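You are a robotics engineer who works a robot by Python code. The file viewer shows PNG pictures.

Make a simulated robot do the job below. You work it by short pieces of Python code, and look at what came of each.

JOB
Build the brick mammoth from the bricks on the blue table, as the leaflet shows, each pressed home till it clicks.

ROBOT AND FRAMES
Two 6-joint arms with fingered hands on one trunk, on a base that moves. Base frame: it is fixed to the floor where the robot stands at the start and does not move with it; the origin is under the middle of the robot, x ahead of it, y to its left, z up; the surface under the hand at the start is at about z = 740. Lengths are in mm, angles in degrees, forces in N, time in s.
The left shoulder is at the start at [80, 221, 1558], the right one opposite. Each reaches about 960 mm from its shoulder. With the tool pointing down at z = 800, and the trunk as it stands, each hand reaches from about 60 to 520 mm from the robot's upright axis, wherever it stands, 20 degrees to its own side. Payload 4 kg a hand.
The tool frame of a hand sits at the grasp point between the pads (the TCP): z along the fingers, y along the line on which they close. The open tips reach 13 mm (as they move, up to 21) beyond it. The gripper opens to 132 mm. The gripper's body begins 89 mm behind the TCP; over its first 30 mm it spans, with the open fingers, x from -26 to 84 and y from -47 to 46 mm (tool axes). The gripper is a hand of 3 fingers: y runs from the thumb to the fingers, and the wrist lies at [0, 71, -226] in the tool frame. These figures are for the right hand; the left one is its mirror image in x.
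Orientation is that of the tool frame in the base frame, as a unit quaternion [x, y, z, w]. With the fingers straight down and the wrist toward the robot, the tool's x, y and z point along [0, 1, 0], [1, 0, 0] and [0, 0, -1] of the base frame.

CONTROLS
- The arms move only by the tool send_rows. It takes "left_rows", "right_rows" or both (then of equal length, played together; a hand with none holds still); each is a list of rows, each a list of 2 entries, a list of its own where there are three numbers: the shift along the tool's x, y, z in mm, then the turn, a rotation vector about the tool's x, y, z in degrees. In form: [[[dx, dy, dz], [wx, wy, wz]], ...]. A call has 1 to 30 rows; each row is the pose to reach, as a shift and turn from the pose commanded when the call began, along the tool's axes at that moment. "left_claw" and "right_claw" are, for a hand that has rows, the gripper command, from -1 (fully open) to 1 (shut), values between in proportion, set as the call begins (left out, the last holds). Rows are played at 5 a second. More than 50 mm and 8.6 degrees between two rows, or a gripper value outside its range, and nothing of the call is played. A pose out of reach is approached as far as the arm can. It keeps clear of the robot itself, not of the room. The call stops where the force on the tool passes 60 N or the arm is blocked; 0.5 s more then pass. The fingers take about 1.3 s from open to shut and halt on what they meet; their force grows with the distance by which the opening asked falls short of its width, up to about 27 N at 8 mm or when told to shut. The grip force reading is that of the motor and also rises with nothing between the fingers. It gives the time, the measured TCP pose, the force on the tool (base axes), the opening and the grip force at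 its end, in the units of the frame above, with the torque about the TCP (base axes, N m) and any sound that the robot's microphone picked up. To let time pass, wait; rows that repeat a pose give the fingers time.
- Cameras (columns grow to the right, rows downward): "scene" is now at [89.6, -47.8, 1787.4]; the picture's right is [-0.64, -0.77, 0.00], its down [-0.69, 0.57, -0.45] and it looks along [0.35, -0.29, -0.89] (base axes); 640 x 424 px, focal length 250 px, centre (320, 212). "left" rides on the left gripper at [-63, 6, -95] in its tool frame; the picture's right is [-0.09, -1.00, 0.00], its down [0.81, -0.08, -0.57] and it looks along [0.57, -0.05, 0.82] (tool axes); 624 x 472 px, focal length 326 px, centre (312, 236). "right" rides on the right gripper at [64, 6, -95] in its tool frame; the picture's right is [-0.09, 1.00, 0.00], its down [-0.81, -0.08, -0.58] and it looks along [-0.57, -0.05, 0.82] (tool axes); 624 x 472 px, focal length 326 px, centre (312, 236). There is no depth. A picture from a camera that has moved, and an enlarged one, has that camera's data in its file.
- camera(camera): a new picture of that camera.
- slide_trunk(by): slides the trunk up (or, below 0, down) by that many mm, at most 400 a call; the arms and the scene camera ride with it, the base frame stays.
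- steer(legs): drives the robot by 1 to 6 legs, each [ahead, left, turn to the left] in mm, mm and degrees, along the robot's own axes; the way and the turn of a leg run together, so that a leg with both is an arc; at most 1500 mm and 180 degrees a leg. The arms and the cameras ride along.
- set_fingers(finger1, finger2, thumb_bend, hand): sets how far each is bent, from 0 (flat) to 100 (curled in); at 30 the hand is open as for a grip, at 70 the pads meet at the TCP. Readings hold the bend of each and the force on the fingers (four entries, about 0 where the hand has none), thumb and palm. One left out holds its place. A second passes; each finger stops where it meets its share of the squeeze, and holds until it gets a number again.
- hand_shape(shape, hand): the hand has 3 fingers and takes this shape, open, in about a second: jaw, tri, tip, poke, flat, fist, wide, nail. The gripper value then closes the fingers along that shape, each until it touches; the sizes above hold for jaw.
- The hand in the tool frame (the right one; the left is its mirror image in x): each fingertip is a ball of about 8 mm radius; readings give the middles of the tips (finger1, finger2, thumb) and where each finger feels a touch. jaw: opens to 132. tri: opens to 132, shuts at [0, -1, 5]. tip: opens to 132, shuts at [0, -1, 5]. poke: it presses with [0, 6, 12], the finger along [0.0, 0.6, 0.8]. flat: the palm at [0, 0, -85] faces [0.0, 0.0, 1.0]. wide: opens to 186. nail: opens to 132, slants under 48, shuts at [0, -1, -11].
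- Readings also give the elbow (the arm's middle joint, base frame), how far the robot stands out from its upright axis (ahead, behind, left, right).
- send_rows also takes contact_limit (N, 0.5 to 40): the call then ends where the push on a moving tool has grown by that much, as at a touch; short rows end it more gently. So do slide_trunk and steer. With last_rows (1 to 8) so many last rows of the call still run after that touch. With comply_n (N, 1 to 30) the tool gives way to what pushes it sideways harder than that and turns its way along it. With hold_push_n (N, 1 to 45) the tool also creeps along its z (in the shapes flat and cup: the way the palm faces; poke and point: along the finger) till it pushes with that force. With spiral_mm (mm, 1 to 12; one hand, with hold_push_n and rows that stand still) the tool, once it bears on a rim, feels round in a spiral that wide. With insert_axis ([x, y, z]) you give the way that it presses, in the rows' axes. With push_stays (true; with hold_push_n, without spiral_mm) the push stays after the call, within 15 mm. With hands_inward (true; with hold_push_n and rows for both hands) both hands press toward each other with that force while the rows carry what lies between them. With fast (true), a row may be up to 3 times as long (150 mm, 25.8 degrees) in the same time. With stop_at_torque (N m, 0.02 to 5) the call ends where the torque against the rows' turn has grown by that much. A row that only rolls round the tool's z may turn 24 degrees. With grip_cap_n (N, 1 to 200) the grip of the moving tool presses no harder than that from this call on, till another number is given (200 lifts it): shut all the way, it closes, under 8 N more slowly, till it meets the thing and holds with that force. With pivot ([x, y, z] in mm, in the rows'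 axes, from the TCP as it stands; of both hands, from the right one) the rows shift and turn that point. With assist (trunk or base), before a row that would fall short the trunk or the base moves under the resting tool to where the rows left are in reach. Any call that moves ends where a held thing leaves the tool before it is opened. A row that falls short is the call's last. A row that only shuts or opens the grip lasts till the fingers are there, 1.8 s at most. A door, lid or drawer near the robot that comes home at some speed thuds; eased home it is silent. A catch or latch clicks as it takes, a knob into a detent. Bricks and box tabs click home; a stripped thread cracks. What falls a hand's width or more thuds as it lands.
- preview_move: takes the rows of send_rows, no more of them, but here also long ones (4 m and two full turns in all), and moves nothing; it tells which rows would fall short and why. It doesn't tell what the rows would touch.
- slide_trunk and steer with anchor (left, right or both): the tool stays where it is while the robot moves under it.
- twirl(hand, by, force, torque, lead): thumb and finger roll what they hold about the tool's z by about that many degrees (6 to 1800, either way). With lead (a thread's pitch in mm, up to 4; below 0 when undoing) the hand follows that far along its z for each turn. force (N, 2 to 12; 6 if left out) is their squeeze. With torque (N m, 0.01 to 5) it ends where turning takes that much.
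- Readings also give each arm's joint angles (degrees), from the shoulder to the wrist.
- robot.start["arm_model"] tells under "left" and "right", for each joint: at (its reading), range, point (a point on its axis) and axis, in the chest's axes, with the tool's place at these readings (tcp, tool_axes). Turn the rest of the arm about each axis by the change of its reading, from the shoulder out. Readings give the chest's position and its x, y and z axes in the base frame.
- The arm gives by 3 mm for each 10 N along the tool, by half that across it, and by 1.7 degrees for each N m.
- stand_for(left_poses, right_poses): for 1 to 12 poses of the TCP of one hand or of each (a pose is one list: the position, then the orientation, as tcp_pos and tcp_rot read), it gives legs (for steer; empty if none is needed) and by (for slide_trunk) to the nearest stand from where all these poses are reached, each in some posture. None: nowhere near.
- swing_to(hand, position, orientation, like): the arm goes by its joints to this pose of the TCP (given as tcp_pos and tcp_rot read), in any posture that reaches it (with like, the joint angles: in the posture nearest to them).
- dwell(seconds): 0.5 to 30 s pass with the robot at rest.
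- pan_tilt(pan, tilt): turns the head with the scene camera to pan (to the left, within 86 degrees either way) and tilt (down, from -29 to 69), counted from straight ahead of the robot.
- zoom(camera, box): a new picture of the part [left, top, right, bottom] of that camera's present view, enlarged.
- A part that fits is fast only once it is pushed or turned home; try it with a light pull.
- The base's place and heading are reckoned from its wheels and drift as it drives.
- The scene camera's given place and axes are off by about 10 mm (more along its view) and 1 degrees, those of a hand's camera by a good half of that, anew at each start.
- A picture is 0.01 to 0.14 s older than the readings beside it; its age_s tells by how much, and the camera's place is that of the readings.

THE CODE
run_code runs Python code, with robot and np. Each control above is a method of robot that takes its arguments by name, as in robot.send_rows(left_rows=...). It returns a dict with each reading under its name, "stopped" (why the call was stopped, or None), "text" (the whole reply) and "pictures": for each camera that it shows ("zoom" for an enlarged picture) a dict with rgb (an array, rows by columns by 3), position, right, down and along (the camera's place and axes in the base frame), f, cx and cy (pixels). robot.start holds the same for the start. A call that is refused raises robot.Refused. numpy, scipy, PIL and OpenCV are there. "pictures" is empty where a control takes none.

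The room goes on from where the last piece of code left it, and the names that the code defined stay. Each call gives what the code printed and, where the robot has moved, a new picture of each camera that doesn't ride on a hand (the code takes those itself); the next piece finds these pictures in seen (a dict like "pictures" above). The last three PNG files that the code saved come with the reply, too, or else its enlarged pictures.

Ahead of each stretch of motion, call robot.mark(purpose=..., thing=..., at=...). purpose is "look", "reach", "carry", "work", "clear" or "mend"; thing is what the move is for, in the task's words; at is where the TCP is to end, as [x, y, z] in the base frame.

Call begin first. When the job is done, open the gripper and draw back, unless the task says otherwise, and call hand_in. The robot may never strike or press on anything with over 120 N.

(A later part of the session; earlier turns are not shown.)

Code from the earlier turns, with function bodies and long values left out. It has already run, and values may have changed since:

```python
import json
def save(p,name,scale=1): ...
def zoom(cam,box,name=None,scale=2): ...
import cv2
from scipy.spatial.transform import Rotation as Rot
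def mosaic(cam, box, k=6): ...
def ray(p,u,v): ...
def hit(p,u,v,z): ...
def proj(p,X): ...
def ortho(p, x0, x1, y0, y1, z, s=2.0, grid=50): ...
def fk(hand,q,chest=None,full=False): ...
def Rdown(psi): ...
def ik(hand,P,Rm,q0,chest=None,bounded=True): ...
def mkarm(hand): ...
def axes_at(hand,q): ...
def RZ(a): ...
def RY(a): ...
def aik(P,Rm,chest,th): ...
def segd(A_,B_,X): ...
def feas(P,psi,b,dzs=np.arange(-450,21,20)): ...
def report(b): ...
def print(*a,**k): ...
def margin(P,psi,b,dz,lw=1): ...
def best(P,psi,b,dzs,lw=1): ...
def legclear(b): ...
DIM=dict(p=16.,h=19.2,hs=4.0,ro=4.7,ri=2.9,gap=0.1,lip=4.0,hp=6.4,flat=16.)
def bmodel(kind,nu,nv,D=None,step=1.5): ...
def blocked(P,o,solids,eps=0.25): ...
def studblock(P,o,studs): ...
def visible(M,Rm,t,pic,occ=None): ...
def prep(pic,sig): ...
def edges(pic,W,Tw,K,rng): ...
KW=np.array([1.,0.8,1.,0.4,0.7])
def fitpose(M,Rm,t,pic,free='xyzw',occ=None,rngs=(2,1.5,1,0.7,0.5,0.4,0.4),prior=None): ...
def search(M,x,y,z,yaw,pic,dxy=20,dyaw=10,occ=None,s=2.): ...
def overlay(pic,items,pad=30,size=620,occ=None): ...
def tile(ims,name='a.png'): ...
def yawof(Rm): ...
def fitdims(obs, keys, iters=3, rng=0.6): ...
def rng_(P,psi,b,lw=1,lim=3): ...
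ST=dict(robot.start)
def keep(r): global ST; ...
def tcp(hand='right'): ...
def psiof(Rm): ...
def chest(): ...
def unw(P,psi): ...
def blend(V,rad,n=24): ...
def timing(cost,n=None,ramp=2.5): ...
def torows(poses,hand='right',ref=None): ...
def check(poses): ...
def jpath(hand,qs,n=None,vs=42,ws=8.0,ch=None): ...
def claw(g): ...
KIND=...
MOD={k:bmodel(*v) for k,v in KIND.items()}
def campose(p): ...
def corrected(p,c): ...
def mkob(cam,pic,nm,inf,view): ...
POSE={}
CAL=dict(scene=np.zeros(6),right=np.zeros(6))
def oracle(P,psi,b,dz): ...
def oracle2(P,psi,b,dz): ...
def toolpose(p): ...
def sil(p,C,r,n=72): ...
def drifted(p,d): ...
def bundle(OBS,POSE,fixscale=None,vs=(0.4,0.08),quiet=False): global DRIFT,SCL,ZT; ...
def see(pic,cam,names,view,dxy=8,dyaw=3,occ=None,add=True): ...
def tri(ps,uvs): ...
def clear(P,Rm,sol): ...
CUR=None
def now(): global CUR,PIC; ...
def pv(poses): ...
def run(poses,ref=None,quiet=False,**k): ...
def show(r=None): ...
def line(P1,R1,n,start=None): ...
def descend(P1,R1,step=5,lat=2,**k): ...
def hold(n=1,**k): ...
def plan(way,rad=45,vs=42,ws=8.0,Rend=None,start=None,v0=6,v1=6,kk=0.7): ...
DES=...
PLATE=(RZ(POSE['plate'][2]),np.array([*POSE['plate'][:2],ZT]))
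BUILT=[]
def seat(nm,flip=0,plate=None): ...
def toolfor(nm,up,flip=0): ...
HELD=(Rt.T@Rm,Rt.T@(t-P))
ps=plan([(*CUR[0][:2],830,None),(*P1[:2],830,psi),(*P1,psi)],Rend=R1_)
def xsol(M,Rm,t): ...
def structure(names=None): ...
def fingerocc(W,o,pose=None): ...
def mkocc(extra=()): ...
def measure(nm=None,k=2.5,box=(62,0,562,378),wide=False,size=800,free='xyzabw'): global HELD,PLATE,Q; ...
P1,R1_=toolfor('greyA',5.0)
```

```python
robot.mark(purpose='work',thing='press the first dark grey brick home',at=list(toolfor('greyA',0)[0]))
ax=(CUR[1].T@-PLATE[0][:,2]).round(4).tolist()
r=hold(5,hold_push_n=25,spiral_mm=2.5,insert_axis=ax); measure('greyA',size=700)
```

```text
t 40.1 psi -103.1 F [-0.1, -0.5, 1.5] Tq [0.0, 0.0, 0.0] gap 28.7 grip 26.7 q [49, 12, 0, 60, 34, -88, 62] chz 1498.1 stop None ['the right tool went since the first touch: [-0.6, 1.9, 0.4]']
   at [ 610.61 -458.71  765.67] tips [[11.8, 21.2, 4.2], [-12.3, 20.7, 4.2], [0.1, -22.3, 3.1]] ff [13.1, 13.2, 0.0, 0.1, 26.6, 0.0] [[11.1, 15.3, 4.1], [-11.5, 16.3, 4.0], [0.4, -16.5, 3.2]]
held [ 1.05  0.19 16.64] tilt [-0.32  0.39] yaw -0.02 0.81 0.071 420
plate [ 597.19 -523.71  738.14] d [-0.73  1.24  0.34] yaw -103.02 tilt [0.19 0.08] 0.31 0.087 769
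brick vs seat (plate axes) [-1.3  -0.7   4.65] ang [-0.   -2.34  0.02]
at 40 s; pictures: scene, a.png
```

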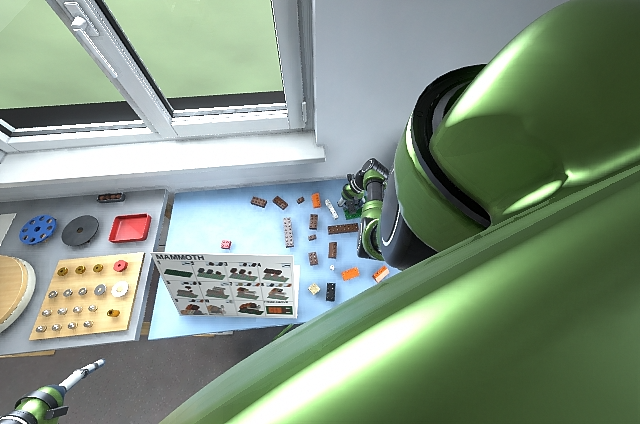

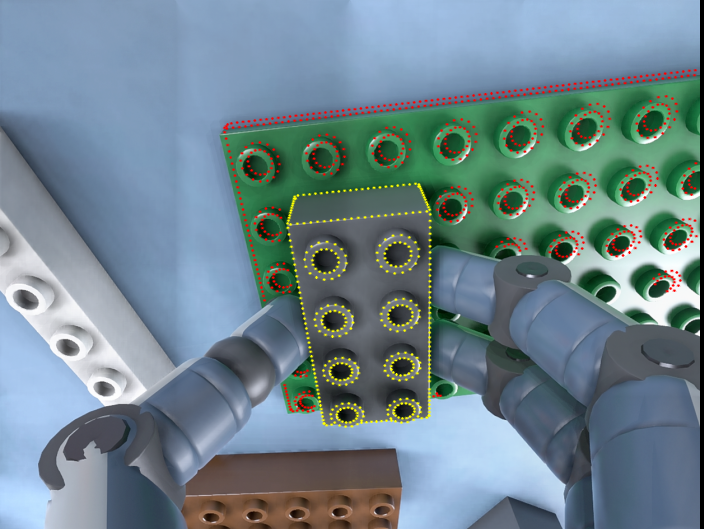

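```python
def multifit(M,Rp,tp,Q,occ,spread=2.0):
    best=None
    for dx,dy in [(0,0)]+[(spread*np.cos(a),spread*np.sin(a)) for a in np.arange(6)*np.pi/3]:
        R_,t_,inf=fitpose(M,RZ(yawof(Rp)),tp+[dx,dy,0],Q,free='xyw',occ=occ,rngs=(2,1.5,1))
        R_,t_,inf=fitpose(M,R_,t_,Q,free='xyzw',occ=occ,rngs=(1.2,.8,.5))
        if best is None or inf['inl']>best[2]['inl']: best=(R_,t_,inf)
        if inf['inl']>0.62: break
    return best
def measure(nm=None,k=2.5,box=(62,0,562,378),size=600,free='xyzabw',reuse=False,spread=2.0):
    global HELD,PLATE,Q,ERR
    if not reuse: Q=corrected(mosaic('right',list(box),k=k),CAL['right'])
    P,Rt=CUR; ex=[]; its=[]
    if nm:
        Rm,t=Rt@HELD[0],P+Rt@HELD[1]
        Rm,t,inf=fitpose(MOD[nm],Rm,t,Q,free='xyzab' if nm[0]=='r' else 'xyzabw',occ=mkocc(),rngs=(2.5,2,1.5,1,0.7,0.5,0.4,0.4)); HELD=(Rt.T@Rm,Rt.T@(t-P)); ex=[(MOD[nm],Rm,t)]
        print('held',HELD[1].round(2),'tilt',(HELD[0][:2,2]*57.3).round(2),'yaw %.2f'%yawof(HELD[0]),inf['inl'],inf['rms'],inf['n'])
    M=structure(); occ=mkocc(ex)
    Rp,tp,inf=multifit(M,*PLATE,Q,occ,spread)
    Rp,tp,inf=fitpose(M,Rp,tp,Q,free=free,occ=occ,rngs=(.7,.5,.4,.4))
    print('plate',tp.round(2),'d',(tp-PLATE[1]).round(2),'yaw %.2f'%yawof(Rp),'tilt',(Rp[:2,2]*57.3).round(2),inf['inl'],inf['rms'],inf['n']); PLATE=(Rp,tp); measure.inf=inf
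    if nm:
        Rs,ts=seat(nm); Rr=Rp.T@Rm; yw=(yawof(Rr)-DES[nm][3]+45)%90-45; ERR=(Rp.T@(t-ts),Rr[:2,2]*57.3,yw)
        print('>>> brick vs seat (u,v,up)',ERR[0].round(2),'lean',ERR[1].round(2),'yaw %.2f'%yw)
    im=Q['rgb'].copy(); s=size/im.shape[1]; im=cv2.resize(im,None,fx=s,fy=s,interpolation=cv2.INTER_AREA); im=(255*(im/255.)**0.8).astype(np.uint8)
    for (m,r_,t_),oc,col in [((M,Rp,tp),occ,(255,0,0))]+[(e_,mkocc(),(255,255,0)) for e_ in ex]:
        v=visible(m,r_,t_,Q,oc)
        for p_ in proj(Q,m['P'][v]@r_.T+t_)*s-.5: cv2.circle(im,(int(p_[0]*16),int(p_[1]*16)),9,col,-1,cv2.LINE_AA,4)
    tile([im])
measure('greyA',reuse=True); print(ST['text'][-900:])
```

```text
held [ 1.06  0.19 16.65] tilt [-0.33  0.41] yaw -0.01 0.8 0.061 420
plate [ 596.43 -522.15  738.31] d [-0.76  1.56  0.17] yaw -103.07 tilt [-0.03  0.12] 0.81 0.074 779
>>> brick vs seat (u,v,up) [0.03 0.39 4.46] lean [-2.35  0.22] yaw 0.05
ce: [-0.1, -0.5, 1.5]
right_mean force: [-0.45, 0.02, 4.39]
right_wrist_torque: [0.0, 0.0, 0.0]
right_finger_gap: 28.7
right_gripper_force: 26.7
right_shape: jaw
right_bend: [63.0, 63.0, 61.0]
right_finger forces: [13.1, 13.2, 0.0, 0.1, 26.6, 0.0]
right_fingertips: [[11.8, 21.2, 4.2], [-12.3, 20.7, 4.2], [0.1, -22.3, 3.1]]
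right_touch: [[11.1, 15.3, 4.1], [-11.5, 16.3, 4.0], [0.4, -16.5, 3.2]]
right_joint angles: [48.7, 11.7, 0.0, 60.0, 34.2, -87.8, 62.5]
right_elbow: [338.8, -341.9, 1137.3]
right joints allow a turn about the tool's z of: [90.0, -250.0]
the right tool went since the first touch: [-0.6, 1.9, 0.4]
trunk travel left (down, up): [-751.0, 89.0]
robot x, y, heading: [113.3, -83.8, 14.7]
stands out: [472.0, 290.0, 547.0, 607.0]
chest position: [116.3, -84.0, 1498.1]
chest axes: [[0.9682, 0.25, -0.0014], [-0.25, 0.9682, 0.0003], [0.0015, 0.0, 1.0]]
head pan, tilt: [-39.7, 63.1]
at 40 s; pictures: a.png
```

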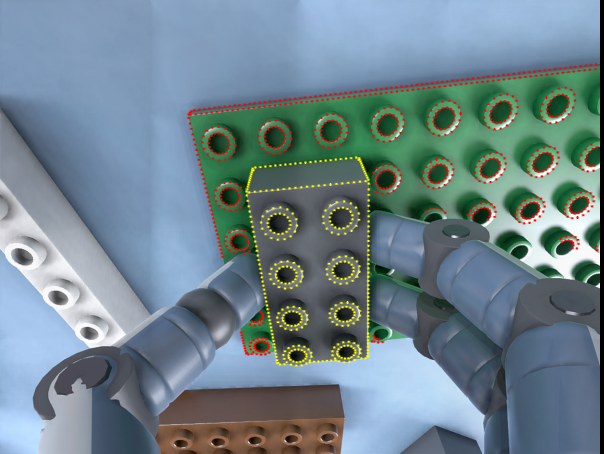

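```python
P1,R1_=toolfor('greyA',4.2)
ps=line(P1,R1_,2); ps+= [ps[-1]]*6
run(ps,hold_push_n=25); measure('greyA')
```

```text
t 41.9 psi -102.7 F [-3.8, 1.9, 24.2] Tq [0.12, -0.02, 0.0] gap 29.1 grip 27.5 q [50, 13, 0, 56, 36, -88, 60] chz 1500.0 stop None 
   at [ 610.12 -459.1   764.48] miss [ 0.1   0.15 -0.95] [ 0.2  -0.13  0.15]
held [ 0.98  0.7  15.88] tilt [-0.4   0.91] yaw 0.01 0.8 0.059 420
plate [ 596.   -522.34  738.83] d [-0.43 -0.19  0.52] yaw -103.01 tilt [0.02 0.14] 0.83 0.073 745
>>> brick vs seat (u,v,up) [-0.    0.45  3.53] lean [ 0.76 -0.2 ] yaw 0.08
at 42 s; pictures: scene, a.png
```

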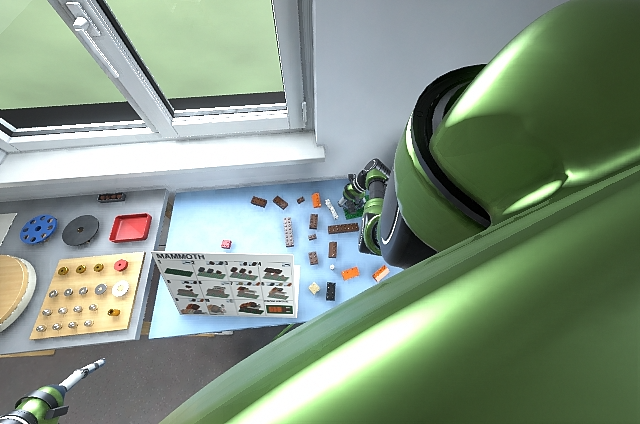

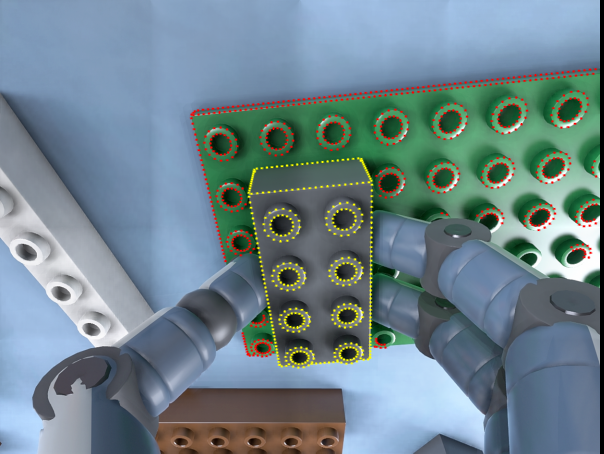

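```python
hold(7,hold_push_n=36); measure('greyA')
```

```text
t 43.5 psi -102.7 F [-5.3, 2.2, 34.8] Tq [0.11, 0.04, -0.02] gap 29.5 grip 26.9 q [50, 14, 0, 56, 36, -88, 60] chz 1499.2 stop None 
   at [ 610.19 -459.15  764.21] tips [[11.8, 21.2, 4.2], [-12.3, 20.7, 4.2], [-0.3, -20.9, 3.1]] ff [21.4, 21.2, 0.0, 0.1, 43.0, 0.0] [[11.2, 17.5, 5.1], [-10.3, 16.6, 6.4], [-0.8, -17.8, 5.2]]
held [ 0.94  0.66 15.67] tilt [-0.32  0.97] yaw -0.01 0.83 0.067 420
plate [ 596.02 -522.37  738.8 ] d [ 0.03 -0.03 -0.04] yaw -103.03 tilt [0.02 0.15] 0.85 0.071 743
>>> brick vs seat (u,v,up) [0.   0.45 3.52] lean [ 0.75 -0.17] yaw 0.12
at 44 s; pictures: scene, a.png
```

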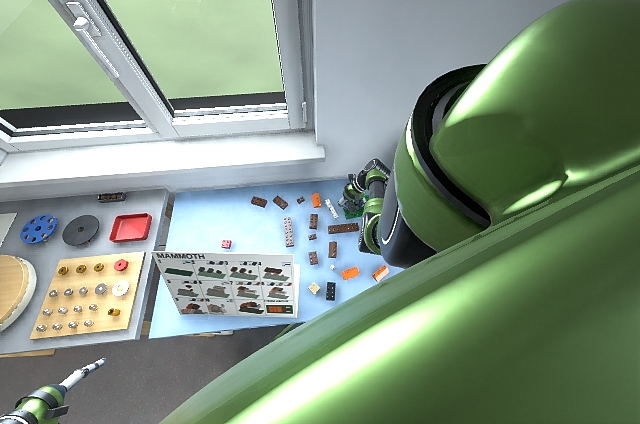

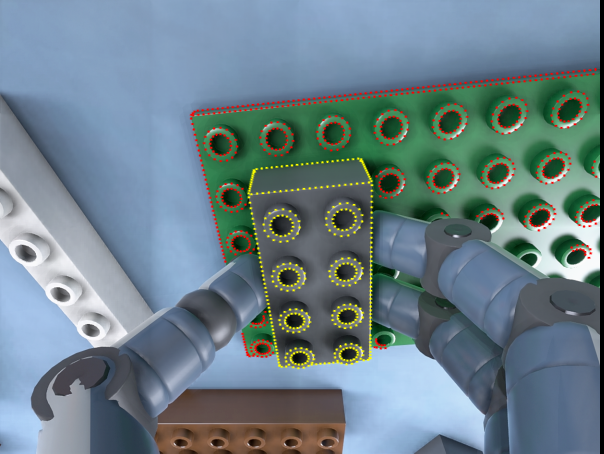

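```python
Qh=corrected(mosaic('right',[200,70,470,330],k=5),CAL['right']); P,Rt=CUR
KW0=KW.copy()
for kw in ([1,.8,1,.4,.7],[1,0,0,0,0],[0,1,0,0,0],[1,1,0,0,0],[.01,.01,1,1,1]):
    KW=np.array(kw,float)
    Rm,t,inf=fitpose(MOD['greyA'],Rt@HELD[0],P+Rt@HELD[1],Qh,free='xyzabw',occ=mkocc(),rngs=(.5,.4,.4,.4))
    Rp,tp,inf2=fitpose(structure(),*PLATE,Qh,free='xyzabw',occ=mkocc([(MOD['greyA'],Rm,t)]),rngs=(.5,.4,.4,.4))
    print(kw,(Rp.T@(t-seat('greyA',0,(Rp,tp))[1])).round(2),((Rp.T@Rm)[:2,2]*57.3).round(2),t.round(2),tp.round(2),inf['rms'],inf2['rms'])
KW=KW0
save(Qh,'a.png',0.8)
```

```text
[1, 0.8, 1, 0.4, 0.7] [-0.08  0.34  3.38] [ 0.88 -0.1 ] [ 610.8  -460.    748.44] [ 596.03 -522.38  738.83] 0.064 0.077
[1, 0, 0, 0, 0] [-0.02 -0.08  2.97] [0.83 0.18] [ 610.36 -459.95  748.02] [ 596.   -522.37  738.85] 0.021 0.054
[0, 1, 0, 0, 0] [-0.03  0.17  3.18] [0.7  0.03] [ 610.56 -459.98  748.16] [ 595.94 -522.33  738.65] 0.042 0.054
[1, 1, 0, 0, 0] [-0.03 -0.01  3.02] [0.75 0.16] [ 610.4  -459.95  748.03] [ 595.97 -522.35  738.73] 0.035 0.059
[0.01, 0.01, 1, 1, 1] [-0.07  0.14  3.77] [0.69 0.17] [ 610.63 -459.97  748.68] [ 596.08 -522.37  738.52] 0.046 0.036
at 44 s; pictures: a.png
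```

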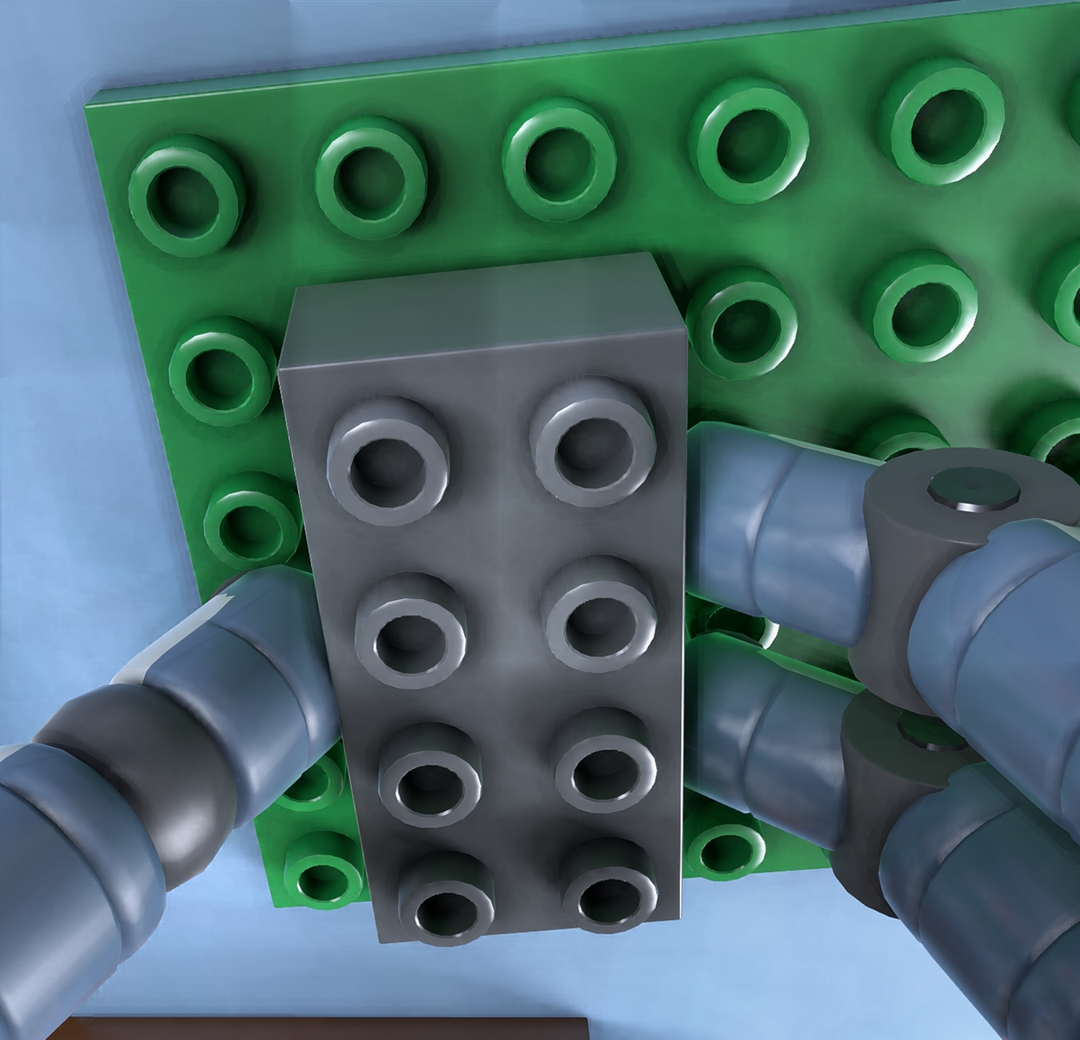

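```python
hold(7,hold_push_n=45); measure('greyA')
```

```text
t 45.2 psi -102.7 F [-7.4, 4.2, 44.4] Tq [0.2, 0.01, 0.0] gap 30.3 grip 27.2 q [50, 14, 0, 55, 36, -88, 60] chz 1499.0 stop None 
   at [ 611.33 -460.66  762.92] tips [[11.8, 21.2, 4.2], [-12.3, 20.7, 4.2], [0.1, -20.2, 2.5]] ff [23.5, 23.3, 0.0, 0.1, 49.4, 0.0] [[11.4, 16.8, 5.8], [-10.5, 17.9, 6.1], [-0.3, -19.2, 6.7]]
held [ 0.85  0.38 15.35] tilt [-0.17  0.86] yaw 0.02 0.8 0.071 421
plate [ 597.25 -523.57  737.88] d [ 1.23 -1.2  -0.92] yaw -102.99 tilt [0.02 0.16] 0.83 0.07 738
>>> brick vs seat (u,v,up) [0.02 0.41 3.47] lean [ 0.75 -0.11] yaw 0.16
at 45 s; pictures: scene, a.png
```

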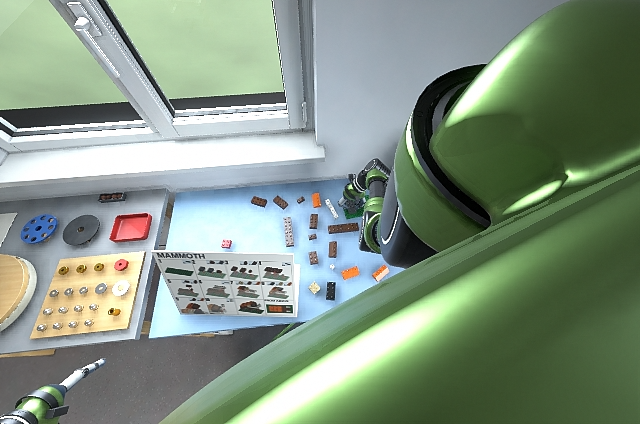

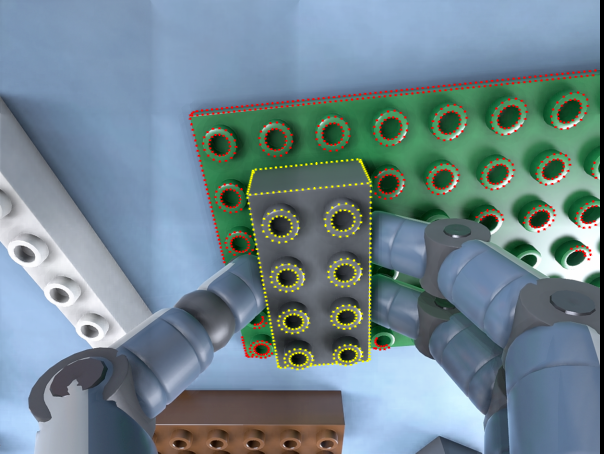

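```python
def cmdpose():
    r=robot.preview_move(right_rows=[[[0,0,0],[0,0,0]]]); ln=[l for l in r['text'].split('\n') if l.startswith('right fingertips')][0]
    tips=np.array(json.loads(ln.split(':')[-1])); return (tips-np.array(ST['right_fingertips'])@CUR[1].T).mean(0)
print(cmdpose(),CUR[0],ST['right_tcp_pos'])
r=robot.preview_move(right_rows=[[[0,0,0],[0,0,0]]]); print({k:v for k,v in r.items() if k!='pictures'})
Mh=MOD['greyA']; Rm,t=CUR[1]@HELD[0],CUR[0]+CUR[1]@HELD[1]
Qh=corrected(mosaic('right',[200,70,470,330],k=5),CAL['right'])
ob=fitdims([['brick',4,2,Rm,t,Qh,mkocc()],['plate',12,6,*PLATE,Qh,mkocc([(Mh,Rm,t)])]],['h','hs','ro','ri','gap','hp'],4,rng=.5)
```

```text
[ 610.41 -460.29  744.93] [ 611.33 -460.66  762.92] [611.3, -459.8, 762.8]
{'stopped': None, 'text': 'every row is in reach\nright fingertips at the last pose, as now bent (base frame): [[617.0, -484.0, 741.0], [594.0, -478.0, 741.0], [615.0, -440.0, 742.0]]', 'every row is in reach': '', 'right fingertips at the last pose, as now bent (base frame)': [[617.0, -484.0, 741.0], [594.0, -478.0, 741.0], [615.0, -440.0, 742.0]]}
{'h': (18.72), 'hs': (4.14), 'ro': (4.61), 'ri': (2.93), 'gap': (0.29), 'hp': (6.53)} [0.069, 0.081] [(0.93), (0.92)]
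{'h': (18.74), 'hs': (4.16), 'ro': (4.61), 'ri': (2.93), 'gap': (0.27), 'hp': (6.43)} [0.048, 0.063] [(0.95), (0.89)]
{'h': (18.72), 'hs': (4.17), 'ro': (4.61), 'ri': (2.93), 'gap': (0.26), 'hp': (6.39)} [0.049, 0.062] [(0.93), (0.92)]
{'h': (18.73), 'hs': (4.18), 'ro': (4.6), 'ri': (2.93), 'gap': (0.26), 'hp': (6.38)} [0.047, 0.061] [(0.93), (0.91)]
at 45 s; pictures: scene, 416_zoom.png, 417_zoom.png, 418_zoom.png
```

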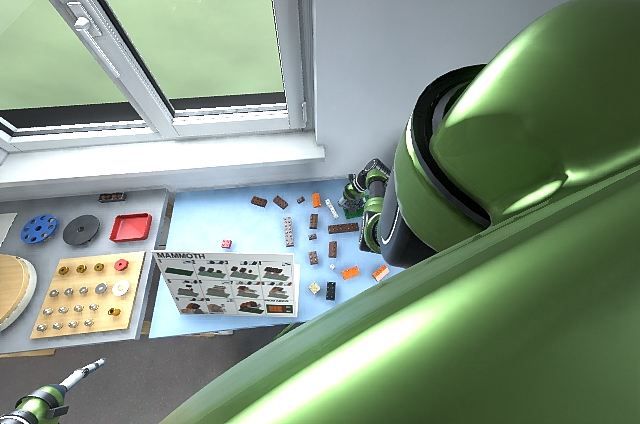

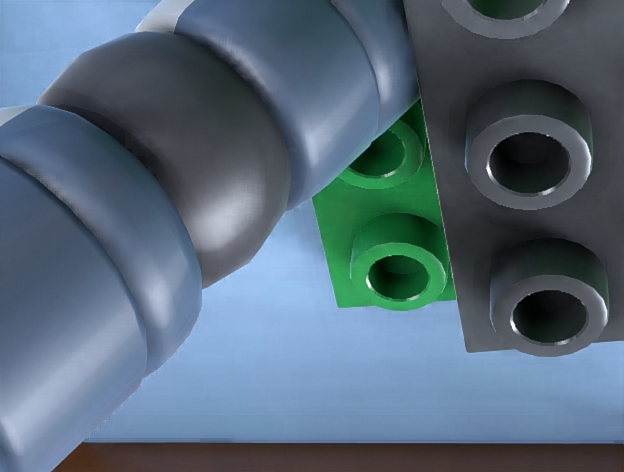

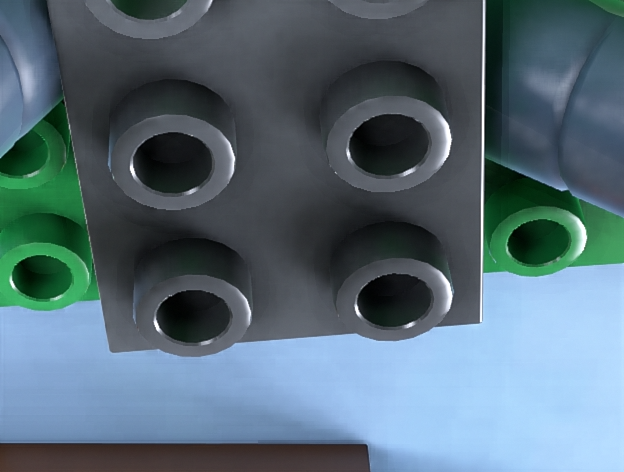

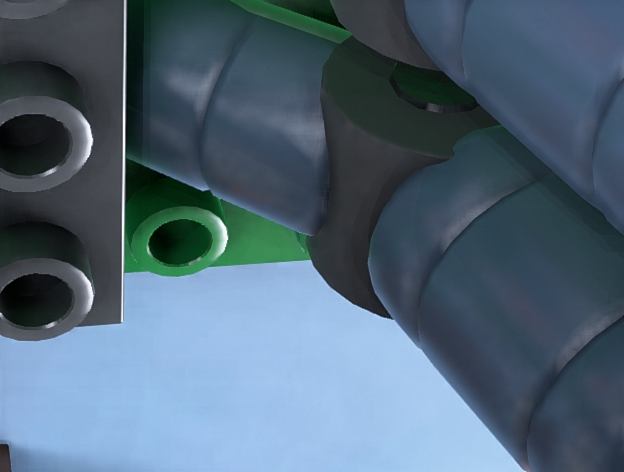

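```python
DIM.update(h=19.2,hs=4.17,ro=4.6,ri=2.93,gap=0.27,hp=6.4); MOD={k:bmodel(*v) for k,v in KIND.items()}; KW=np.array([1.,0.9,0.5,0.1,0.4])
def up(d,n,**k):
    ax=CUR[1].T@np.array([0,0,1.]); r=keep(robot.send_rows(right_rows=[[(ax*d*i/n).round(3).tolist(),[0,0,0]] for i in range(1,n+1)],**k)); now(); show(); print('   at',CUR[0].round(2)); return r
robot.mark(purpose='mend',thing='grip the first dark grey brick higher',at=[611,-460,769])
B0=(CUR[1]@HELD[0],CUR[0]+CUR[1]@HELD[1])
up(24.3,3,right_claw=claw(38))
hold(right_claw=1)
HELD=(CUR[1].T@B0[0],CUR[1].T@(B0[1]-CUR[0])); measure('greyA')
```

```text
t 46.6 psi -102.9 F [-0.4, 0.3, -1.5] Tq [0.02, 0.03, 0.0] gap 38.7 grip 0.0 q [50, 12, 0, 60, 36, -90, 61] chz 1498.5 stop None 
   at [ 609.69 -460.72  770.58]
t 47.9 psi -102.9 F [0.7, -0.4, -0.7] Tq [-0.01, 0.02, 0.0] gap 28.1 grip 26.9 q [50, 12, 0, 60, 36, -90, 61] chz 1498.6 stop None 
   at [ 609.8  -460.83  770.35] tips [[12.0, 21.6, 5.0], [-11.8, 21.2, 4.9], [0.1, -22.1, 3.1]] ff [12.7, 12.4, 0.0, 0.1, 25.2, 0.0] [[11.2, 15.7, 4.7], [-12.3, 16.6, 5.4], [0.5, -15.8, 3.7]]
held [ 2.12 -0.41 20.95] tilt [-0.37  2.28] yaw -0.05 0.8 0.051 409
plate [ 597.42 -523.45  739.65] d [0.16 0.12 1.77] yaw -102.92 tilt [-0.14 -0.04] 0.79 0.067 784
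>>> brick vs seat (u,v,up) [0.   0.07 3.25] lean [1.57 0.11] yaw 0.08
at 48 s; pictures: scene, a.png
```

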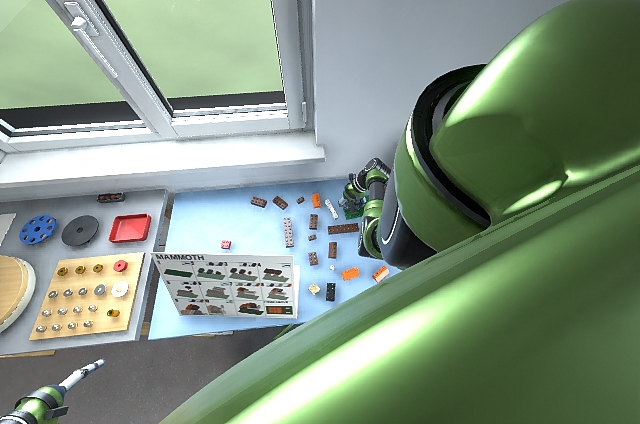

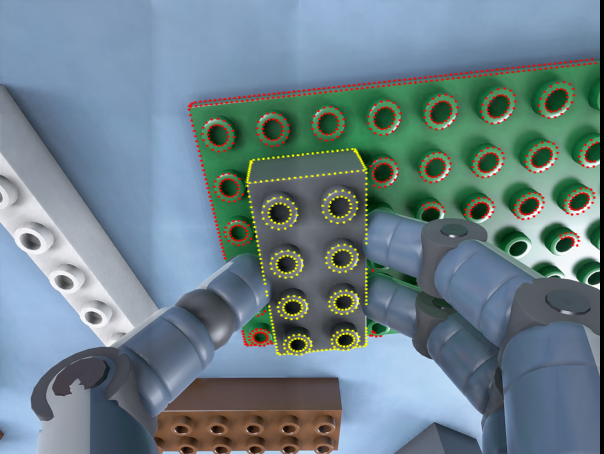

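```python
robot.mark(purpose='work',thing='press the first dark grey brick home',at=list(toolfor('greyA',0)[0]))
hold(7,hold_push_n=25); measure('greyA')
```

```text
t 49.6 psi -103.0 F [-5.3, 1.1, 24.2] Tq [-0.12, 0.12, 0.04] gap 30.1 grip 26.8 q [50, 13, 0, 57, 36, -88, 60] chz 1499.9 stop None 
   at [ 609.01 -460.48  763.99] tips [[12.0, 21.6, 5.0], [-11.8, 21.2, 4.9], [0.9, -21.3, 2.3]] ff [15.4, 16.8, 0.0, 0.0, 31.5, 0.0] [[11.3, 16.5, 4.9], [-10.7, 15.8, 5.6], [-0.2, -16.4, 2.4]]
held [ 1.88 -0.27 19.02] tilt [-0.28  3.23] yaw -0.08 0.82 0.056 414
plate [ 596.49 -523.34  737.94] d [-0.92  0.11 -1.71] yaw -102.81 tilt [-0.09  0.23] 0.78 0.068 771
>>> brick vs seat (u,v,up) [-0.06  0.15  0.85] lean [ 2.64 -0.09] yaw 0.08
at 50 s; pictures: scene, a.png
```

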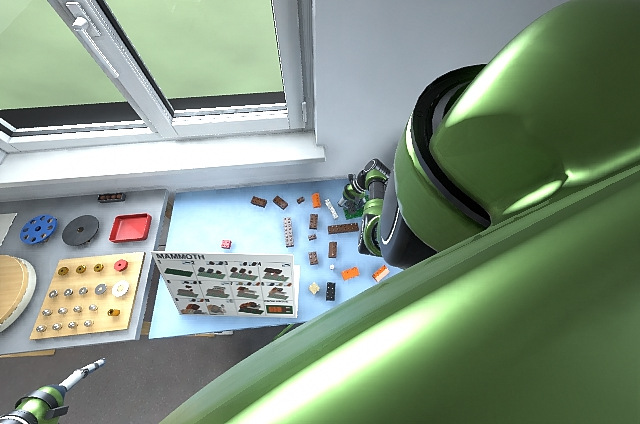

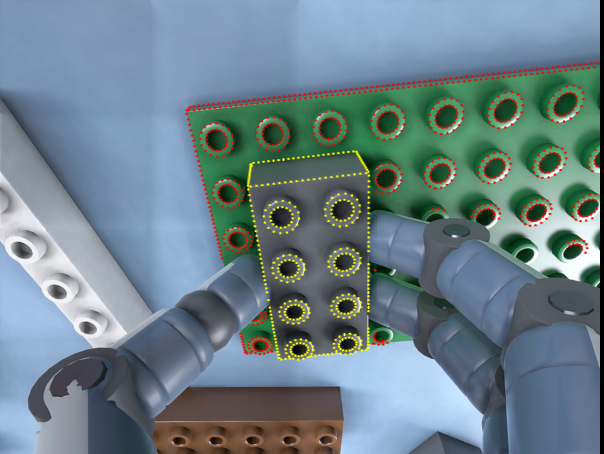

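```python
CAL['right']=CAL['right']+np.r_[0,1.27,-1.8,0,0,0]; ZT=740.1
HELD=(HELD[0],HELD[1]-[0,0,2.2]); PLATE=(PLATE[0],PLATE[1]+[0,0,2.2])
def turnrows(Rw,n,m):
    rv=np.degrees(CUR[1].T@Rot.from_matrix(Rw).as_rotvec())
    return [[[0,0,0],(rv*min(1,i/n)).round(3).tolist()] for i in range(1,n+m+1)]
Rw=Rot.from_rotvec(-np.radians(2.6)*PLATE[0][:,1]).as_matrix()
r=keep(robot.send_rows(right_rows=turnrows(Rw,2,4),hold_push_n=30,pivot=[0,0,10])); now(); show(); print(r['right_fingertips'],r['right_finger forces'],r.get('right_touch')); measure('greyA')
```

```text
t 50.9 psi -103.0 F [-4.2, 1.7, 28.8] Tq [0.13, 0.0, -0.02] gap 31.0 grip 26.5 q [49, 12, 0, 58, 34, -87, 62] chz 1499.7 stop None 
[[12.0, 21.6, 5.0], [-11.8, 21.2, 4.9], [0.9, -21.3, 2.3]] [15.4, 16.3, 0.0, 0.0, 39.4, 0.0] [[11.0, 15.8, 3.8], [-10.4, 15.6, 4.1], [-0.9, -16.4, 4.3]]
held [ 1.82 -0.04 16.56] tilt [-0.36  3.83] yaw -0.11 0.8 0.056 421
plate [ 597.22 -523.48  739.47] d [ 0.72 -0.14 -0.67] yaw -102.88 tilt [-0.13  0.12] 0.77 0.068 779
>>> brick vs seat (u,v,up) [-0.01  0.14  0.45] lean [ 1.24 -0.08] yaw 0.10
at 51 s; pictures: scene, a.png
```

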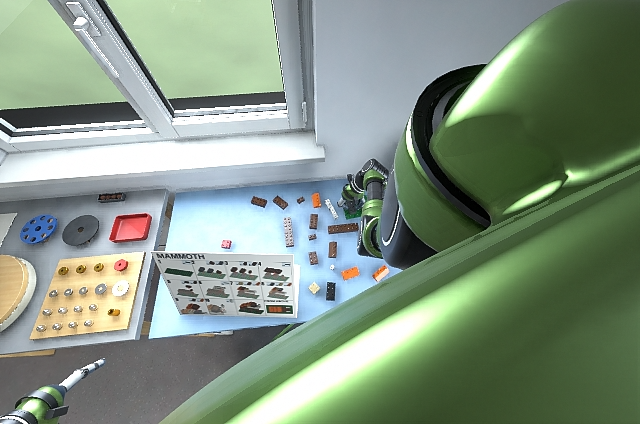

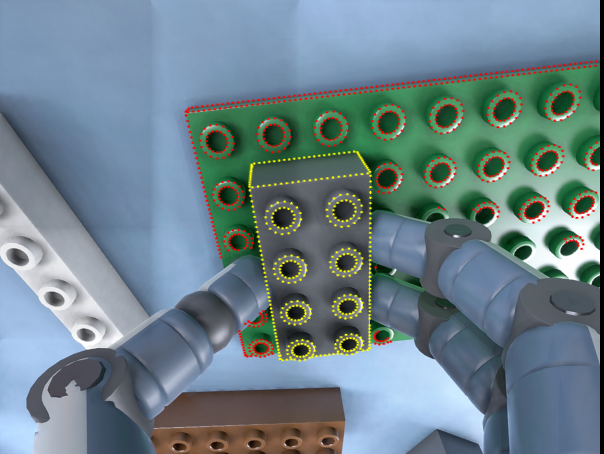

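```python
c=cmdpose(); print(c,CUR[0])
B0=(CUR[1]@HELD[0],CUR[0]+CUR[1]@HELD[1])
robot.mark(purpose='mend',thing='grip the first dark grey brick higher',at=[611,-460,769])
P1=B0[1]+[0,0,22.3]; R1_=Rdown(psiof(CUR[1])); 
run(line(P1,R1_,3,start=(c,CUR[1])),ref=(c,CUR[1]),right_claw=claw(38))
hold(right_claw=1)
HELD=(CUR[1].T@B0[0],CUR[1].T@(B0[1]-CUR[0])); measure('greyA',size=300)
robot.mark(purpose='work',thing='press the first dark grey brick home',at=list(toolfor('greyA',0)[0]))
hold(7,hold_push_n=30); measure('greyA')
```

```text
[ 609.29 -459.42  750.73] [ 610.03 -459.99  762.77]
t 52.1 psi -102.9 F [-0.9, -0.2, 0.3] Tq [0.0, -0.01, -0.03] gap 37.5 grip 0.0 q [50, 12, 0, 59, 36, -89, 61] chz 1499.4 stop None 
   at [ 611.36 -461.27  769.44] miss [-0.25 -0.17  0.92] [-0.41  0.27  0.06]
t 53.2 psi -102.9 F [-0.4, -0.5, 0.8] Tq [-0.05, 0.0, -0.03] gap 28.4 grip 26.8 q [50, 12, 0, 59, 36, -89, 61] chz 1499.5 stop None 
   at [ 611.41 -461.35  769.26] tips [[12.2, 21.0, 5.0], [-11.6, 20.2, 4.9], [0.3, -22.0, 2.9]] ff [13.2, 13.2, 0.0, 0.0, 26.4, 0.0] [[11.7, 15.5, 5.3], [-11.3, 15.3, 4.9], [0.3, -15.5, 3.0]]
held [ 0.6  -0.65 20.53] tilt [-0.25  2.07] yaw 0.20 0.8 0.057 408
plate [ 597.35 -523.28  741.54] d [0.13 0.21 2.07] yaw -103.18 tilt [-0.07 -0.3 ] 0.77 0.069 785
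>>> brick vs seat (u,v,up) [-0.01  0.1   0.44] lean [ 1.24 -0.05] yaw 0.13
t 54.9 psi -103.1 F [-4.7, -1.4, 30.0] Tq [-0.09, 0.1, -0.02] gap 32.7 grip 26.9 q [50, 13, 0, 56, 36, -88, 60] chz 1499.2 stop None ['heard: click']
   at [ 611.73 -461.08  764.29] tips [[12.2, 19.8, 3.6], [-11.8, 20.0, 4.6], [0.3, -21.2, 2.1]] ff [16.4, 16.5, 0.1, 0.0, 32.2, 0.0] [[11.7, 15.3, 2.8], [-12.2, 14.7, 2.8], [1.1, -16.3, 2.3]]
held [ 0.27 -0.92 17.75] tilt [0.08 0.82] yaw 0.18 0.82 0.056 415
plate [ 597.53 -522.79  740.15] d [ 0.18  0.49 -1.39] yaw -103.18 tilt [-0.1   0.15] 0.76 0.068 772
>>> brick vs seat (u,v,up) [0.02 0.13 0.13] lean [ 0.15 -0.09] yaw 0.08
at 55 s; pictures: scene, a.png
```

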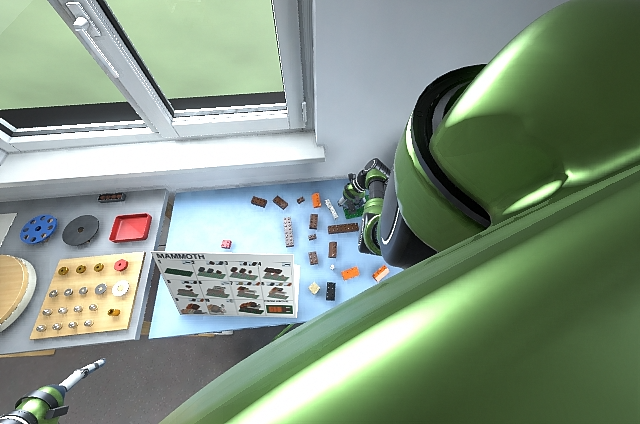

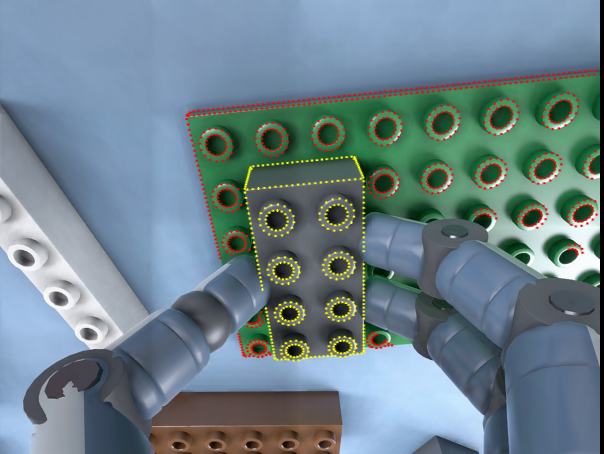

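```python
BUILT.append('greyA')
def look(nm,k=2.5,box=(130,20,500,300),dxy=6,dyaw=3,size=450):
    global Q,BP
    Q=corrected(mosaic('right',list(box),k=k),CAL['right']); x,y,h=POSE[nm]; rd=nm[0]=='r'
    Rm,t=search(MOD[nm],x,y,ZT,h,Q,dxy=dxy,dyaw=0 if rd else dyaw)
    Rm,t,inf=fitpose(MOD[nm],Rm,t,Q,free='xyz' if rd else 'xyzw',occ=mkocc())
    print(nm,t.round(2),'yaw %.2f'%yawof(Rm),'d',(t[:2]-[x,y]).round(1),inf['inl'],inf['rms'],inf['n']); BP=(Rm,t)
    tile([overlay(Q,[(MOD[nm],Rm,t)],size=size,pad=150,occ=mkocc())])
def gpose(B,gyaw,off=(0,0),up=22.5):
    """grasp pose: gyaw = tool heading relative to the brick's X; off in the brick's axes"""
    Rm,t=B; return t+Rm@np.array([off[0],off[1],0])+[0,0,up],Rdown(yawof(Rm)+gyaw)
def tablepose(nm): return RZ(POSE[nm][2]),np.array([*POSE[nm][:2],ZT])
def send(ps,ref=None,**k):
    ref=ref or CUR
    while len(ps)>30:
        n=len(ps)//2 if len(ps)<=60 else 30; r=keep(robot.send_rows(right_rows=torows(ps[:n],ref=ref),**k))
        if r['stopped']: now(); show(); return r
        ref=ps[n-1]; ps=ps[n:]
    return run(ps,ref=ref,**k)
c=cmdpose(); ref=(c,CUR[1]); P1,R1_=gpose(tablepose('greyB'),-90,up=50); psi=unw(P1,psiof(R1_))
ps=plan([(*c[:2],835,None),(*P1[:2],835,psi),(*P1,psi)],start=ref,v0=9); check(ps)
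robot.mark(purpose='reach',thing='second dark grey 2x4 brick',at=list(P1))
send(ps,ref=ref,right_claw=claw(54)); look('greyB')
```

```text
code16:61: RuntimeWarning: invalid value encountered in arccos
  Q=np.array(Q); C=np.array(C); print(len(poses),'rows; q min',Q.min(0).round(),'max',Q.max(0).round(),'leaf,wall',C.min(0).round(),'max tilt %.0f'%max(np.degrees(np.arccos(-r[2,2])) for p,r in poses))
10 rows; q min [ 50. -11.   0.  55.  36. -97.  60.] max [ 72.  14.   0.  95.  40. -86.  79.] leaf,wall [181.  82.] max tilt 1
t 57.5 psi -139.2 F [-0.6, 0.4, 0.9] Tq [0.01, -0.01, 0.0] gap 54.5 grip 0.0 q [73, -12, 0, 90, 39, -88, 76] chz 1498.1 stop None 
   at [ 450.52 -477.42  791.03] miss [2.81 0.19 0.93] [0.53 0.38 0.03]
greyB [ 448.97 -476.5   740.1 ] yaw -49.06 d [1.3 1.1] 0.85 0.071 428
at 57 s; pictures: scene, a.png
```

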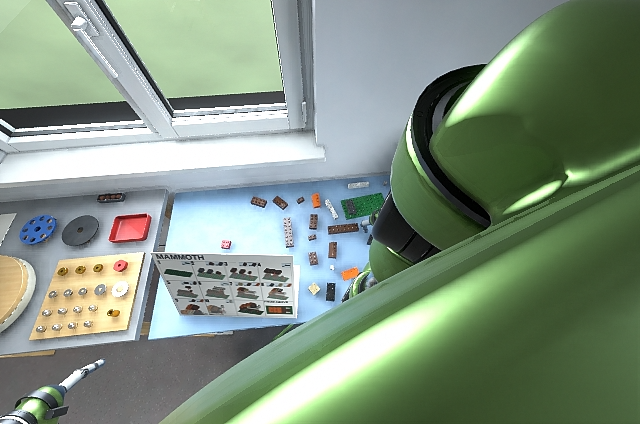

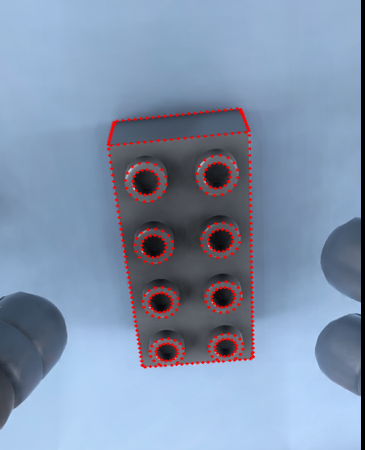

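```python
def inhand(nm,k=3,size=400):
    global HELD,Q
    Q=corrected(mosaic('right',[208,90,416,330],k=k),CAL['right']); P,Rt=CUR; Rm,t=BP; best=None
    for dy in (0,-2,2):
        o=fitpose(MOD[nm],Rm,t+Rt[:,1]*dy,Q,free='xyzab' if nm[0]=='r' else 'xyzabw',occ=mkocc(),rngs=(2.5,2,1.5,1,0.7,0.5,0.4,0.4))
        if best is None or o[2]['inl']>best[2]['inl']: best=o
        if o[2]['inl']>0.7: break
    Rm,t,inf=best; HELD=(Rt.T@Rm,Rt.T@(t-P))
    print('held',HELD[1].round(2),'tilt',(HELD[0][:2,2]*57.3).round(2),'yaw %.2f'%yawof(HELD[0]),inf['inl'],inf['rms'],inf['n'])
    tile([overlay(Q,[(MOD[nm],Rm,t)],size=size,pad=100,occ=mkocc())]); return inf['inl']
def grab(nm,thing,gyaw,off=(0,0),up=22.5,**k):
    P1,R1_=gpose(BP,gyaw,off,up); robot.mark(purpose='reach',thing=thing,at=list(P1))
    r=descend(P1,R1_,contact_limit=6)
    if r['stopped']: return 0
    hold(right_claw=1,**k); return inhand(nm)
def carry(nm,thing,flip=0,up=9,zc=None,via=(),go=True,**k):
    global FLIP
    FLIP=flip; P1,R1_=toolfor(nm,up,flip); psi=unw(P1,psiof(R1_)); zc=zc or max(830,P1[2]+40)
    ps=plan([(*CUR[0][:2],zc,None),*via,(*P1[:2],zc,psi),(*P1,psi)],Rend=R1_,**k); check(ps)
    if not go: print(robot.preview_move(right_rows=torows(ps[:30],ref=CUR))['text'].split('\n')[0][:260]); return ps
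    robot.mark(purpose='carry',thing=thing,at=list(P1)); send(ps); measure(nm)
if grab('greyB','second dark grey 2x4 brick',-90)>0.6 and HELD[1][2]>20:
    carry('greyB','second dark grey 2x4 brick',up=10)
```

```text
t 59.2 psi -139.2 F [-0.2, -0.2, 0.1] Tq [-0.05, -0.01, 0.03] gap 54.5 grip 0.0 q [73, -10, 0, 84, 40, -83, 72] chz 1498.1 stop None 
   at [ 447.71 -476.32  762.11] miss [-1.26  0.18 -0.49] [-0.14  0.21 -0.05]
t 60.9 psi -139.2 F [-0.9, -0.8, 0.4] Tq [0.02, -0.03, 0.01] gap 29.0 grip 27.2 q [73, -10, 0, 84, 40, -83, 72] chz 1498.1 stop None 
   at [ 446.79 -477.92  761.86] tips [[11.5, 21.3, 5.6], [-12.2, 23.1, 5.0], [0.2, -20.1, 2.1]] ff [12.7, 12.6, 0.0, 0.0, 25.2, 0.0] [[11.6, 16.9, 4.8], [-12.4, 17.7, 4.6], [0.0, -14.0, 2.4]]
held [-0.85  0.93 21.23] tilt [0.02 3.2 ] yaw 0.19 0.83 0.054 404
10 rows; q min [ 56. -11.   0.  55.  32. -99.  57.] max [ 73.  16.   0.  94.  40. -84.  78.] leaf,wall [182.  73.] max tilt 3
t 63.4 psi -103.0 F [0.4, -0.8, 0.5] Tq [0.01, 0.01, 0.01] gap 29.1 grip 26.6 q [56, 15, 0, 58, 32, -92, 57] chz 1499.5 stop None 
   at [ 597.67 -520.92  779.72] miss [-1.08 -0.1   2.03] [ 0.26 -0.18 -0.  ]
held [-0.55  0.95 20.95] tilt [-0.12  2.86] yaw 0.10 0.77 0.062 404
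plate [ 597.52 -522.93  740.62] d [-0.01 -0.14  0.47] yaw -102.91 tilt [-0.04  0.09] 0.73 0.07 1531
>>> brick vs seat (u,v,up) [ 0.09 -0.73 11.83] lean [-0.09 -0.34] yaw -0.19
at 63 s; pictures: scene, a.png
```

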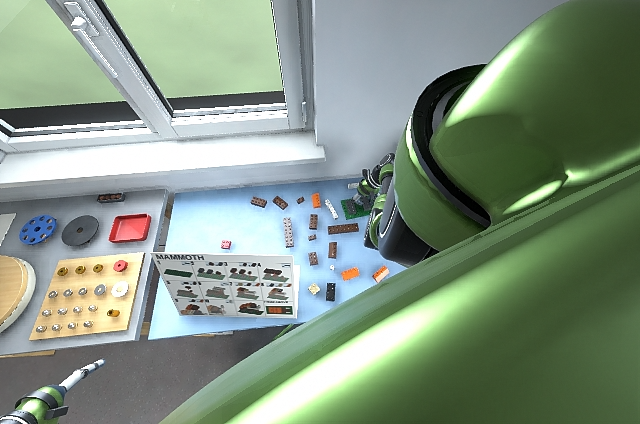

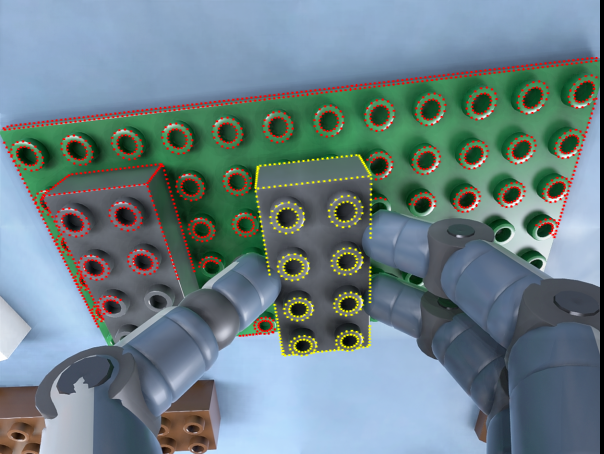

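```python
def lower(nm,to=2.0,step=3.5,**k):
    P1,R1_=toolfor(nm,to,FLIP); e0=ERR; r=descend(P1,R1_,step=step,lat=1,**k); measure(nm); return r
lower('greyB')
```

```text
t 64.8 psi -103.1 F [-0.8, 0.9, 4.1] Tq [0.02, -0.01, 0.02] gap 29.4 grip 27.1 q [56, 16, 0, 54, 32, -90, 56] chz 1499.5 stop None 
   at [ 599.19 -521.65  771.39] miss [ 0.67 -0.59  1.5 ] [-0.06 -0.08 -0.18]
held [-0.61  0.86 20.65] tilt [0.06 2.62] yaw 0.15 0.77 0.048 406
plate [ 597.2  -524.    740.19] d [-0.32 -1.07 -0.43] yaw -102.87 tilt [-0.02  0.09] 0.75 0.07 1428
>>> brick vs seat (u,v,up) [-0.79  0.82  4.22] lean [-0.28  0.08] yaw -0.28
at 65 s; pictures: scene, a.png
```

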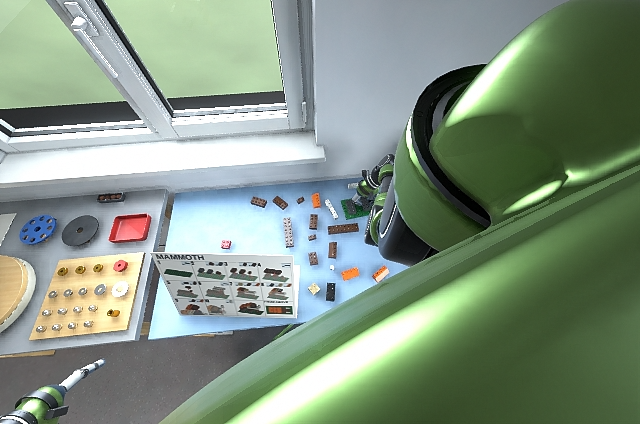

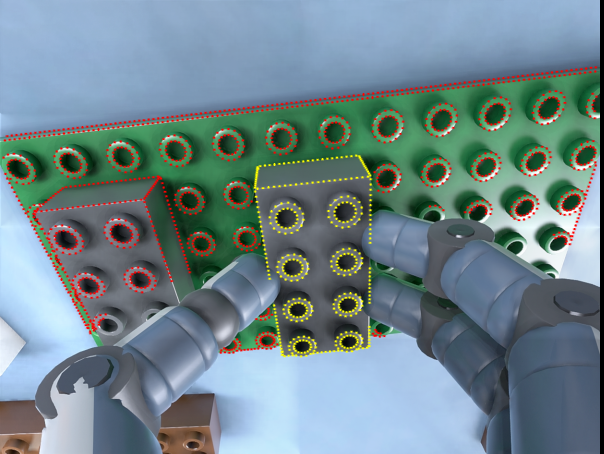

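```python
def nudge(nm,gain=1.6,dz=0,n=2,rot=True,**k):
    Rp=PLATE[0]; d=-(Rp@np.r_[ERR[0][:2]*gain,0])+Rp[:,2]*dz; P1,R1_=toolfor(nm,0,FLIP); rv=Rot.from_matrix(CUR[1].T@R1_).as_rotvec()*(1 if rot else 0)
    rows=[[((CUR[1].T@d)*i/n).round(3).tolist(),(np.degrees(rv)*i/n).round(3).tolist()] for i in range(1,n+1)]
    r=keep(robot.send_rows(right_rows=rows,pivot=HELD[1].round(2).tolist(),**k)); now(); show(); measure(nm); return r
robot.mark(purpose='work',thing='press the second dark grey brick home',at=list(toolfor('greyB',0)[0]))
nudge('greyB')
```

```text
t 65.4 psi -102.5 F [1.1, 1.4, 3.4] Tq [0.01, -0.02, -0.03] gap 29.4 grip 27.0 q [56, 16, 0, 54, 32, -91, 56] chz 1499.4 stop None 
held [-0.46  0.7  20.75] tilt [-0.26  2.42] yaw 0.25 0.78 0.055 403
plate [ 597.45 -522.67  740.95] d [0.25 1.33 0.76] yaw -102.90 tilt [0.01 0.11] 0.73 0.067 1420
>>> brick vs seat (u,v,up) [0.04 0.06 3.51] lean [-0.41 -0.14] yaw 0.09
at 65 s; pictures: scene, a.png
```

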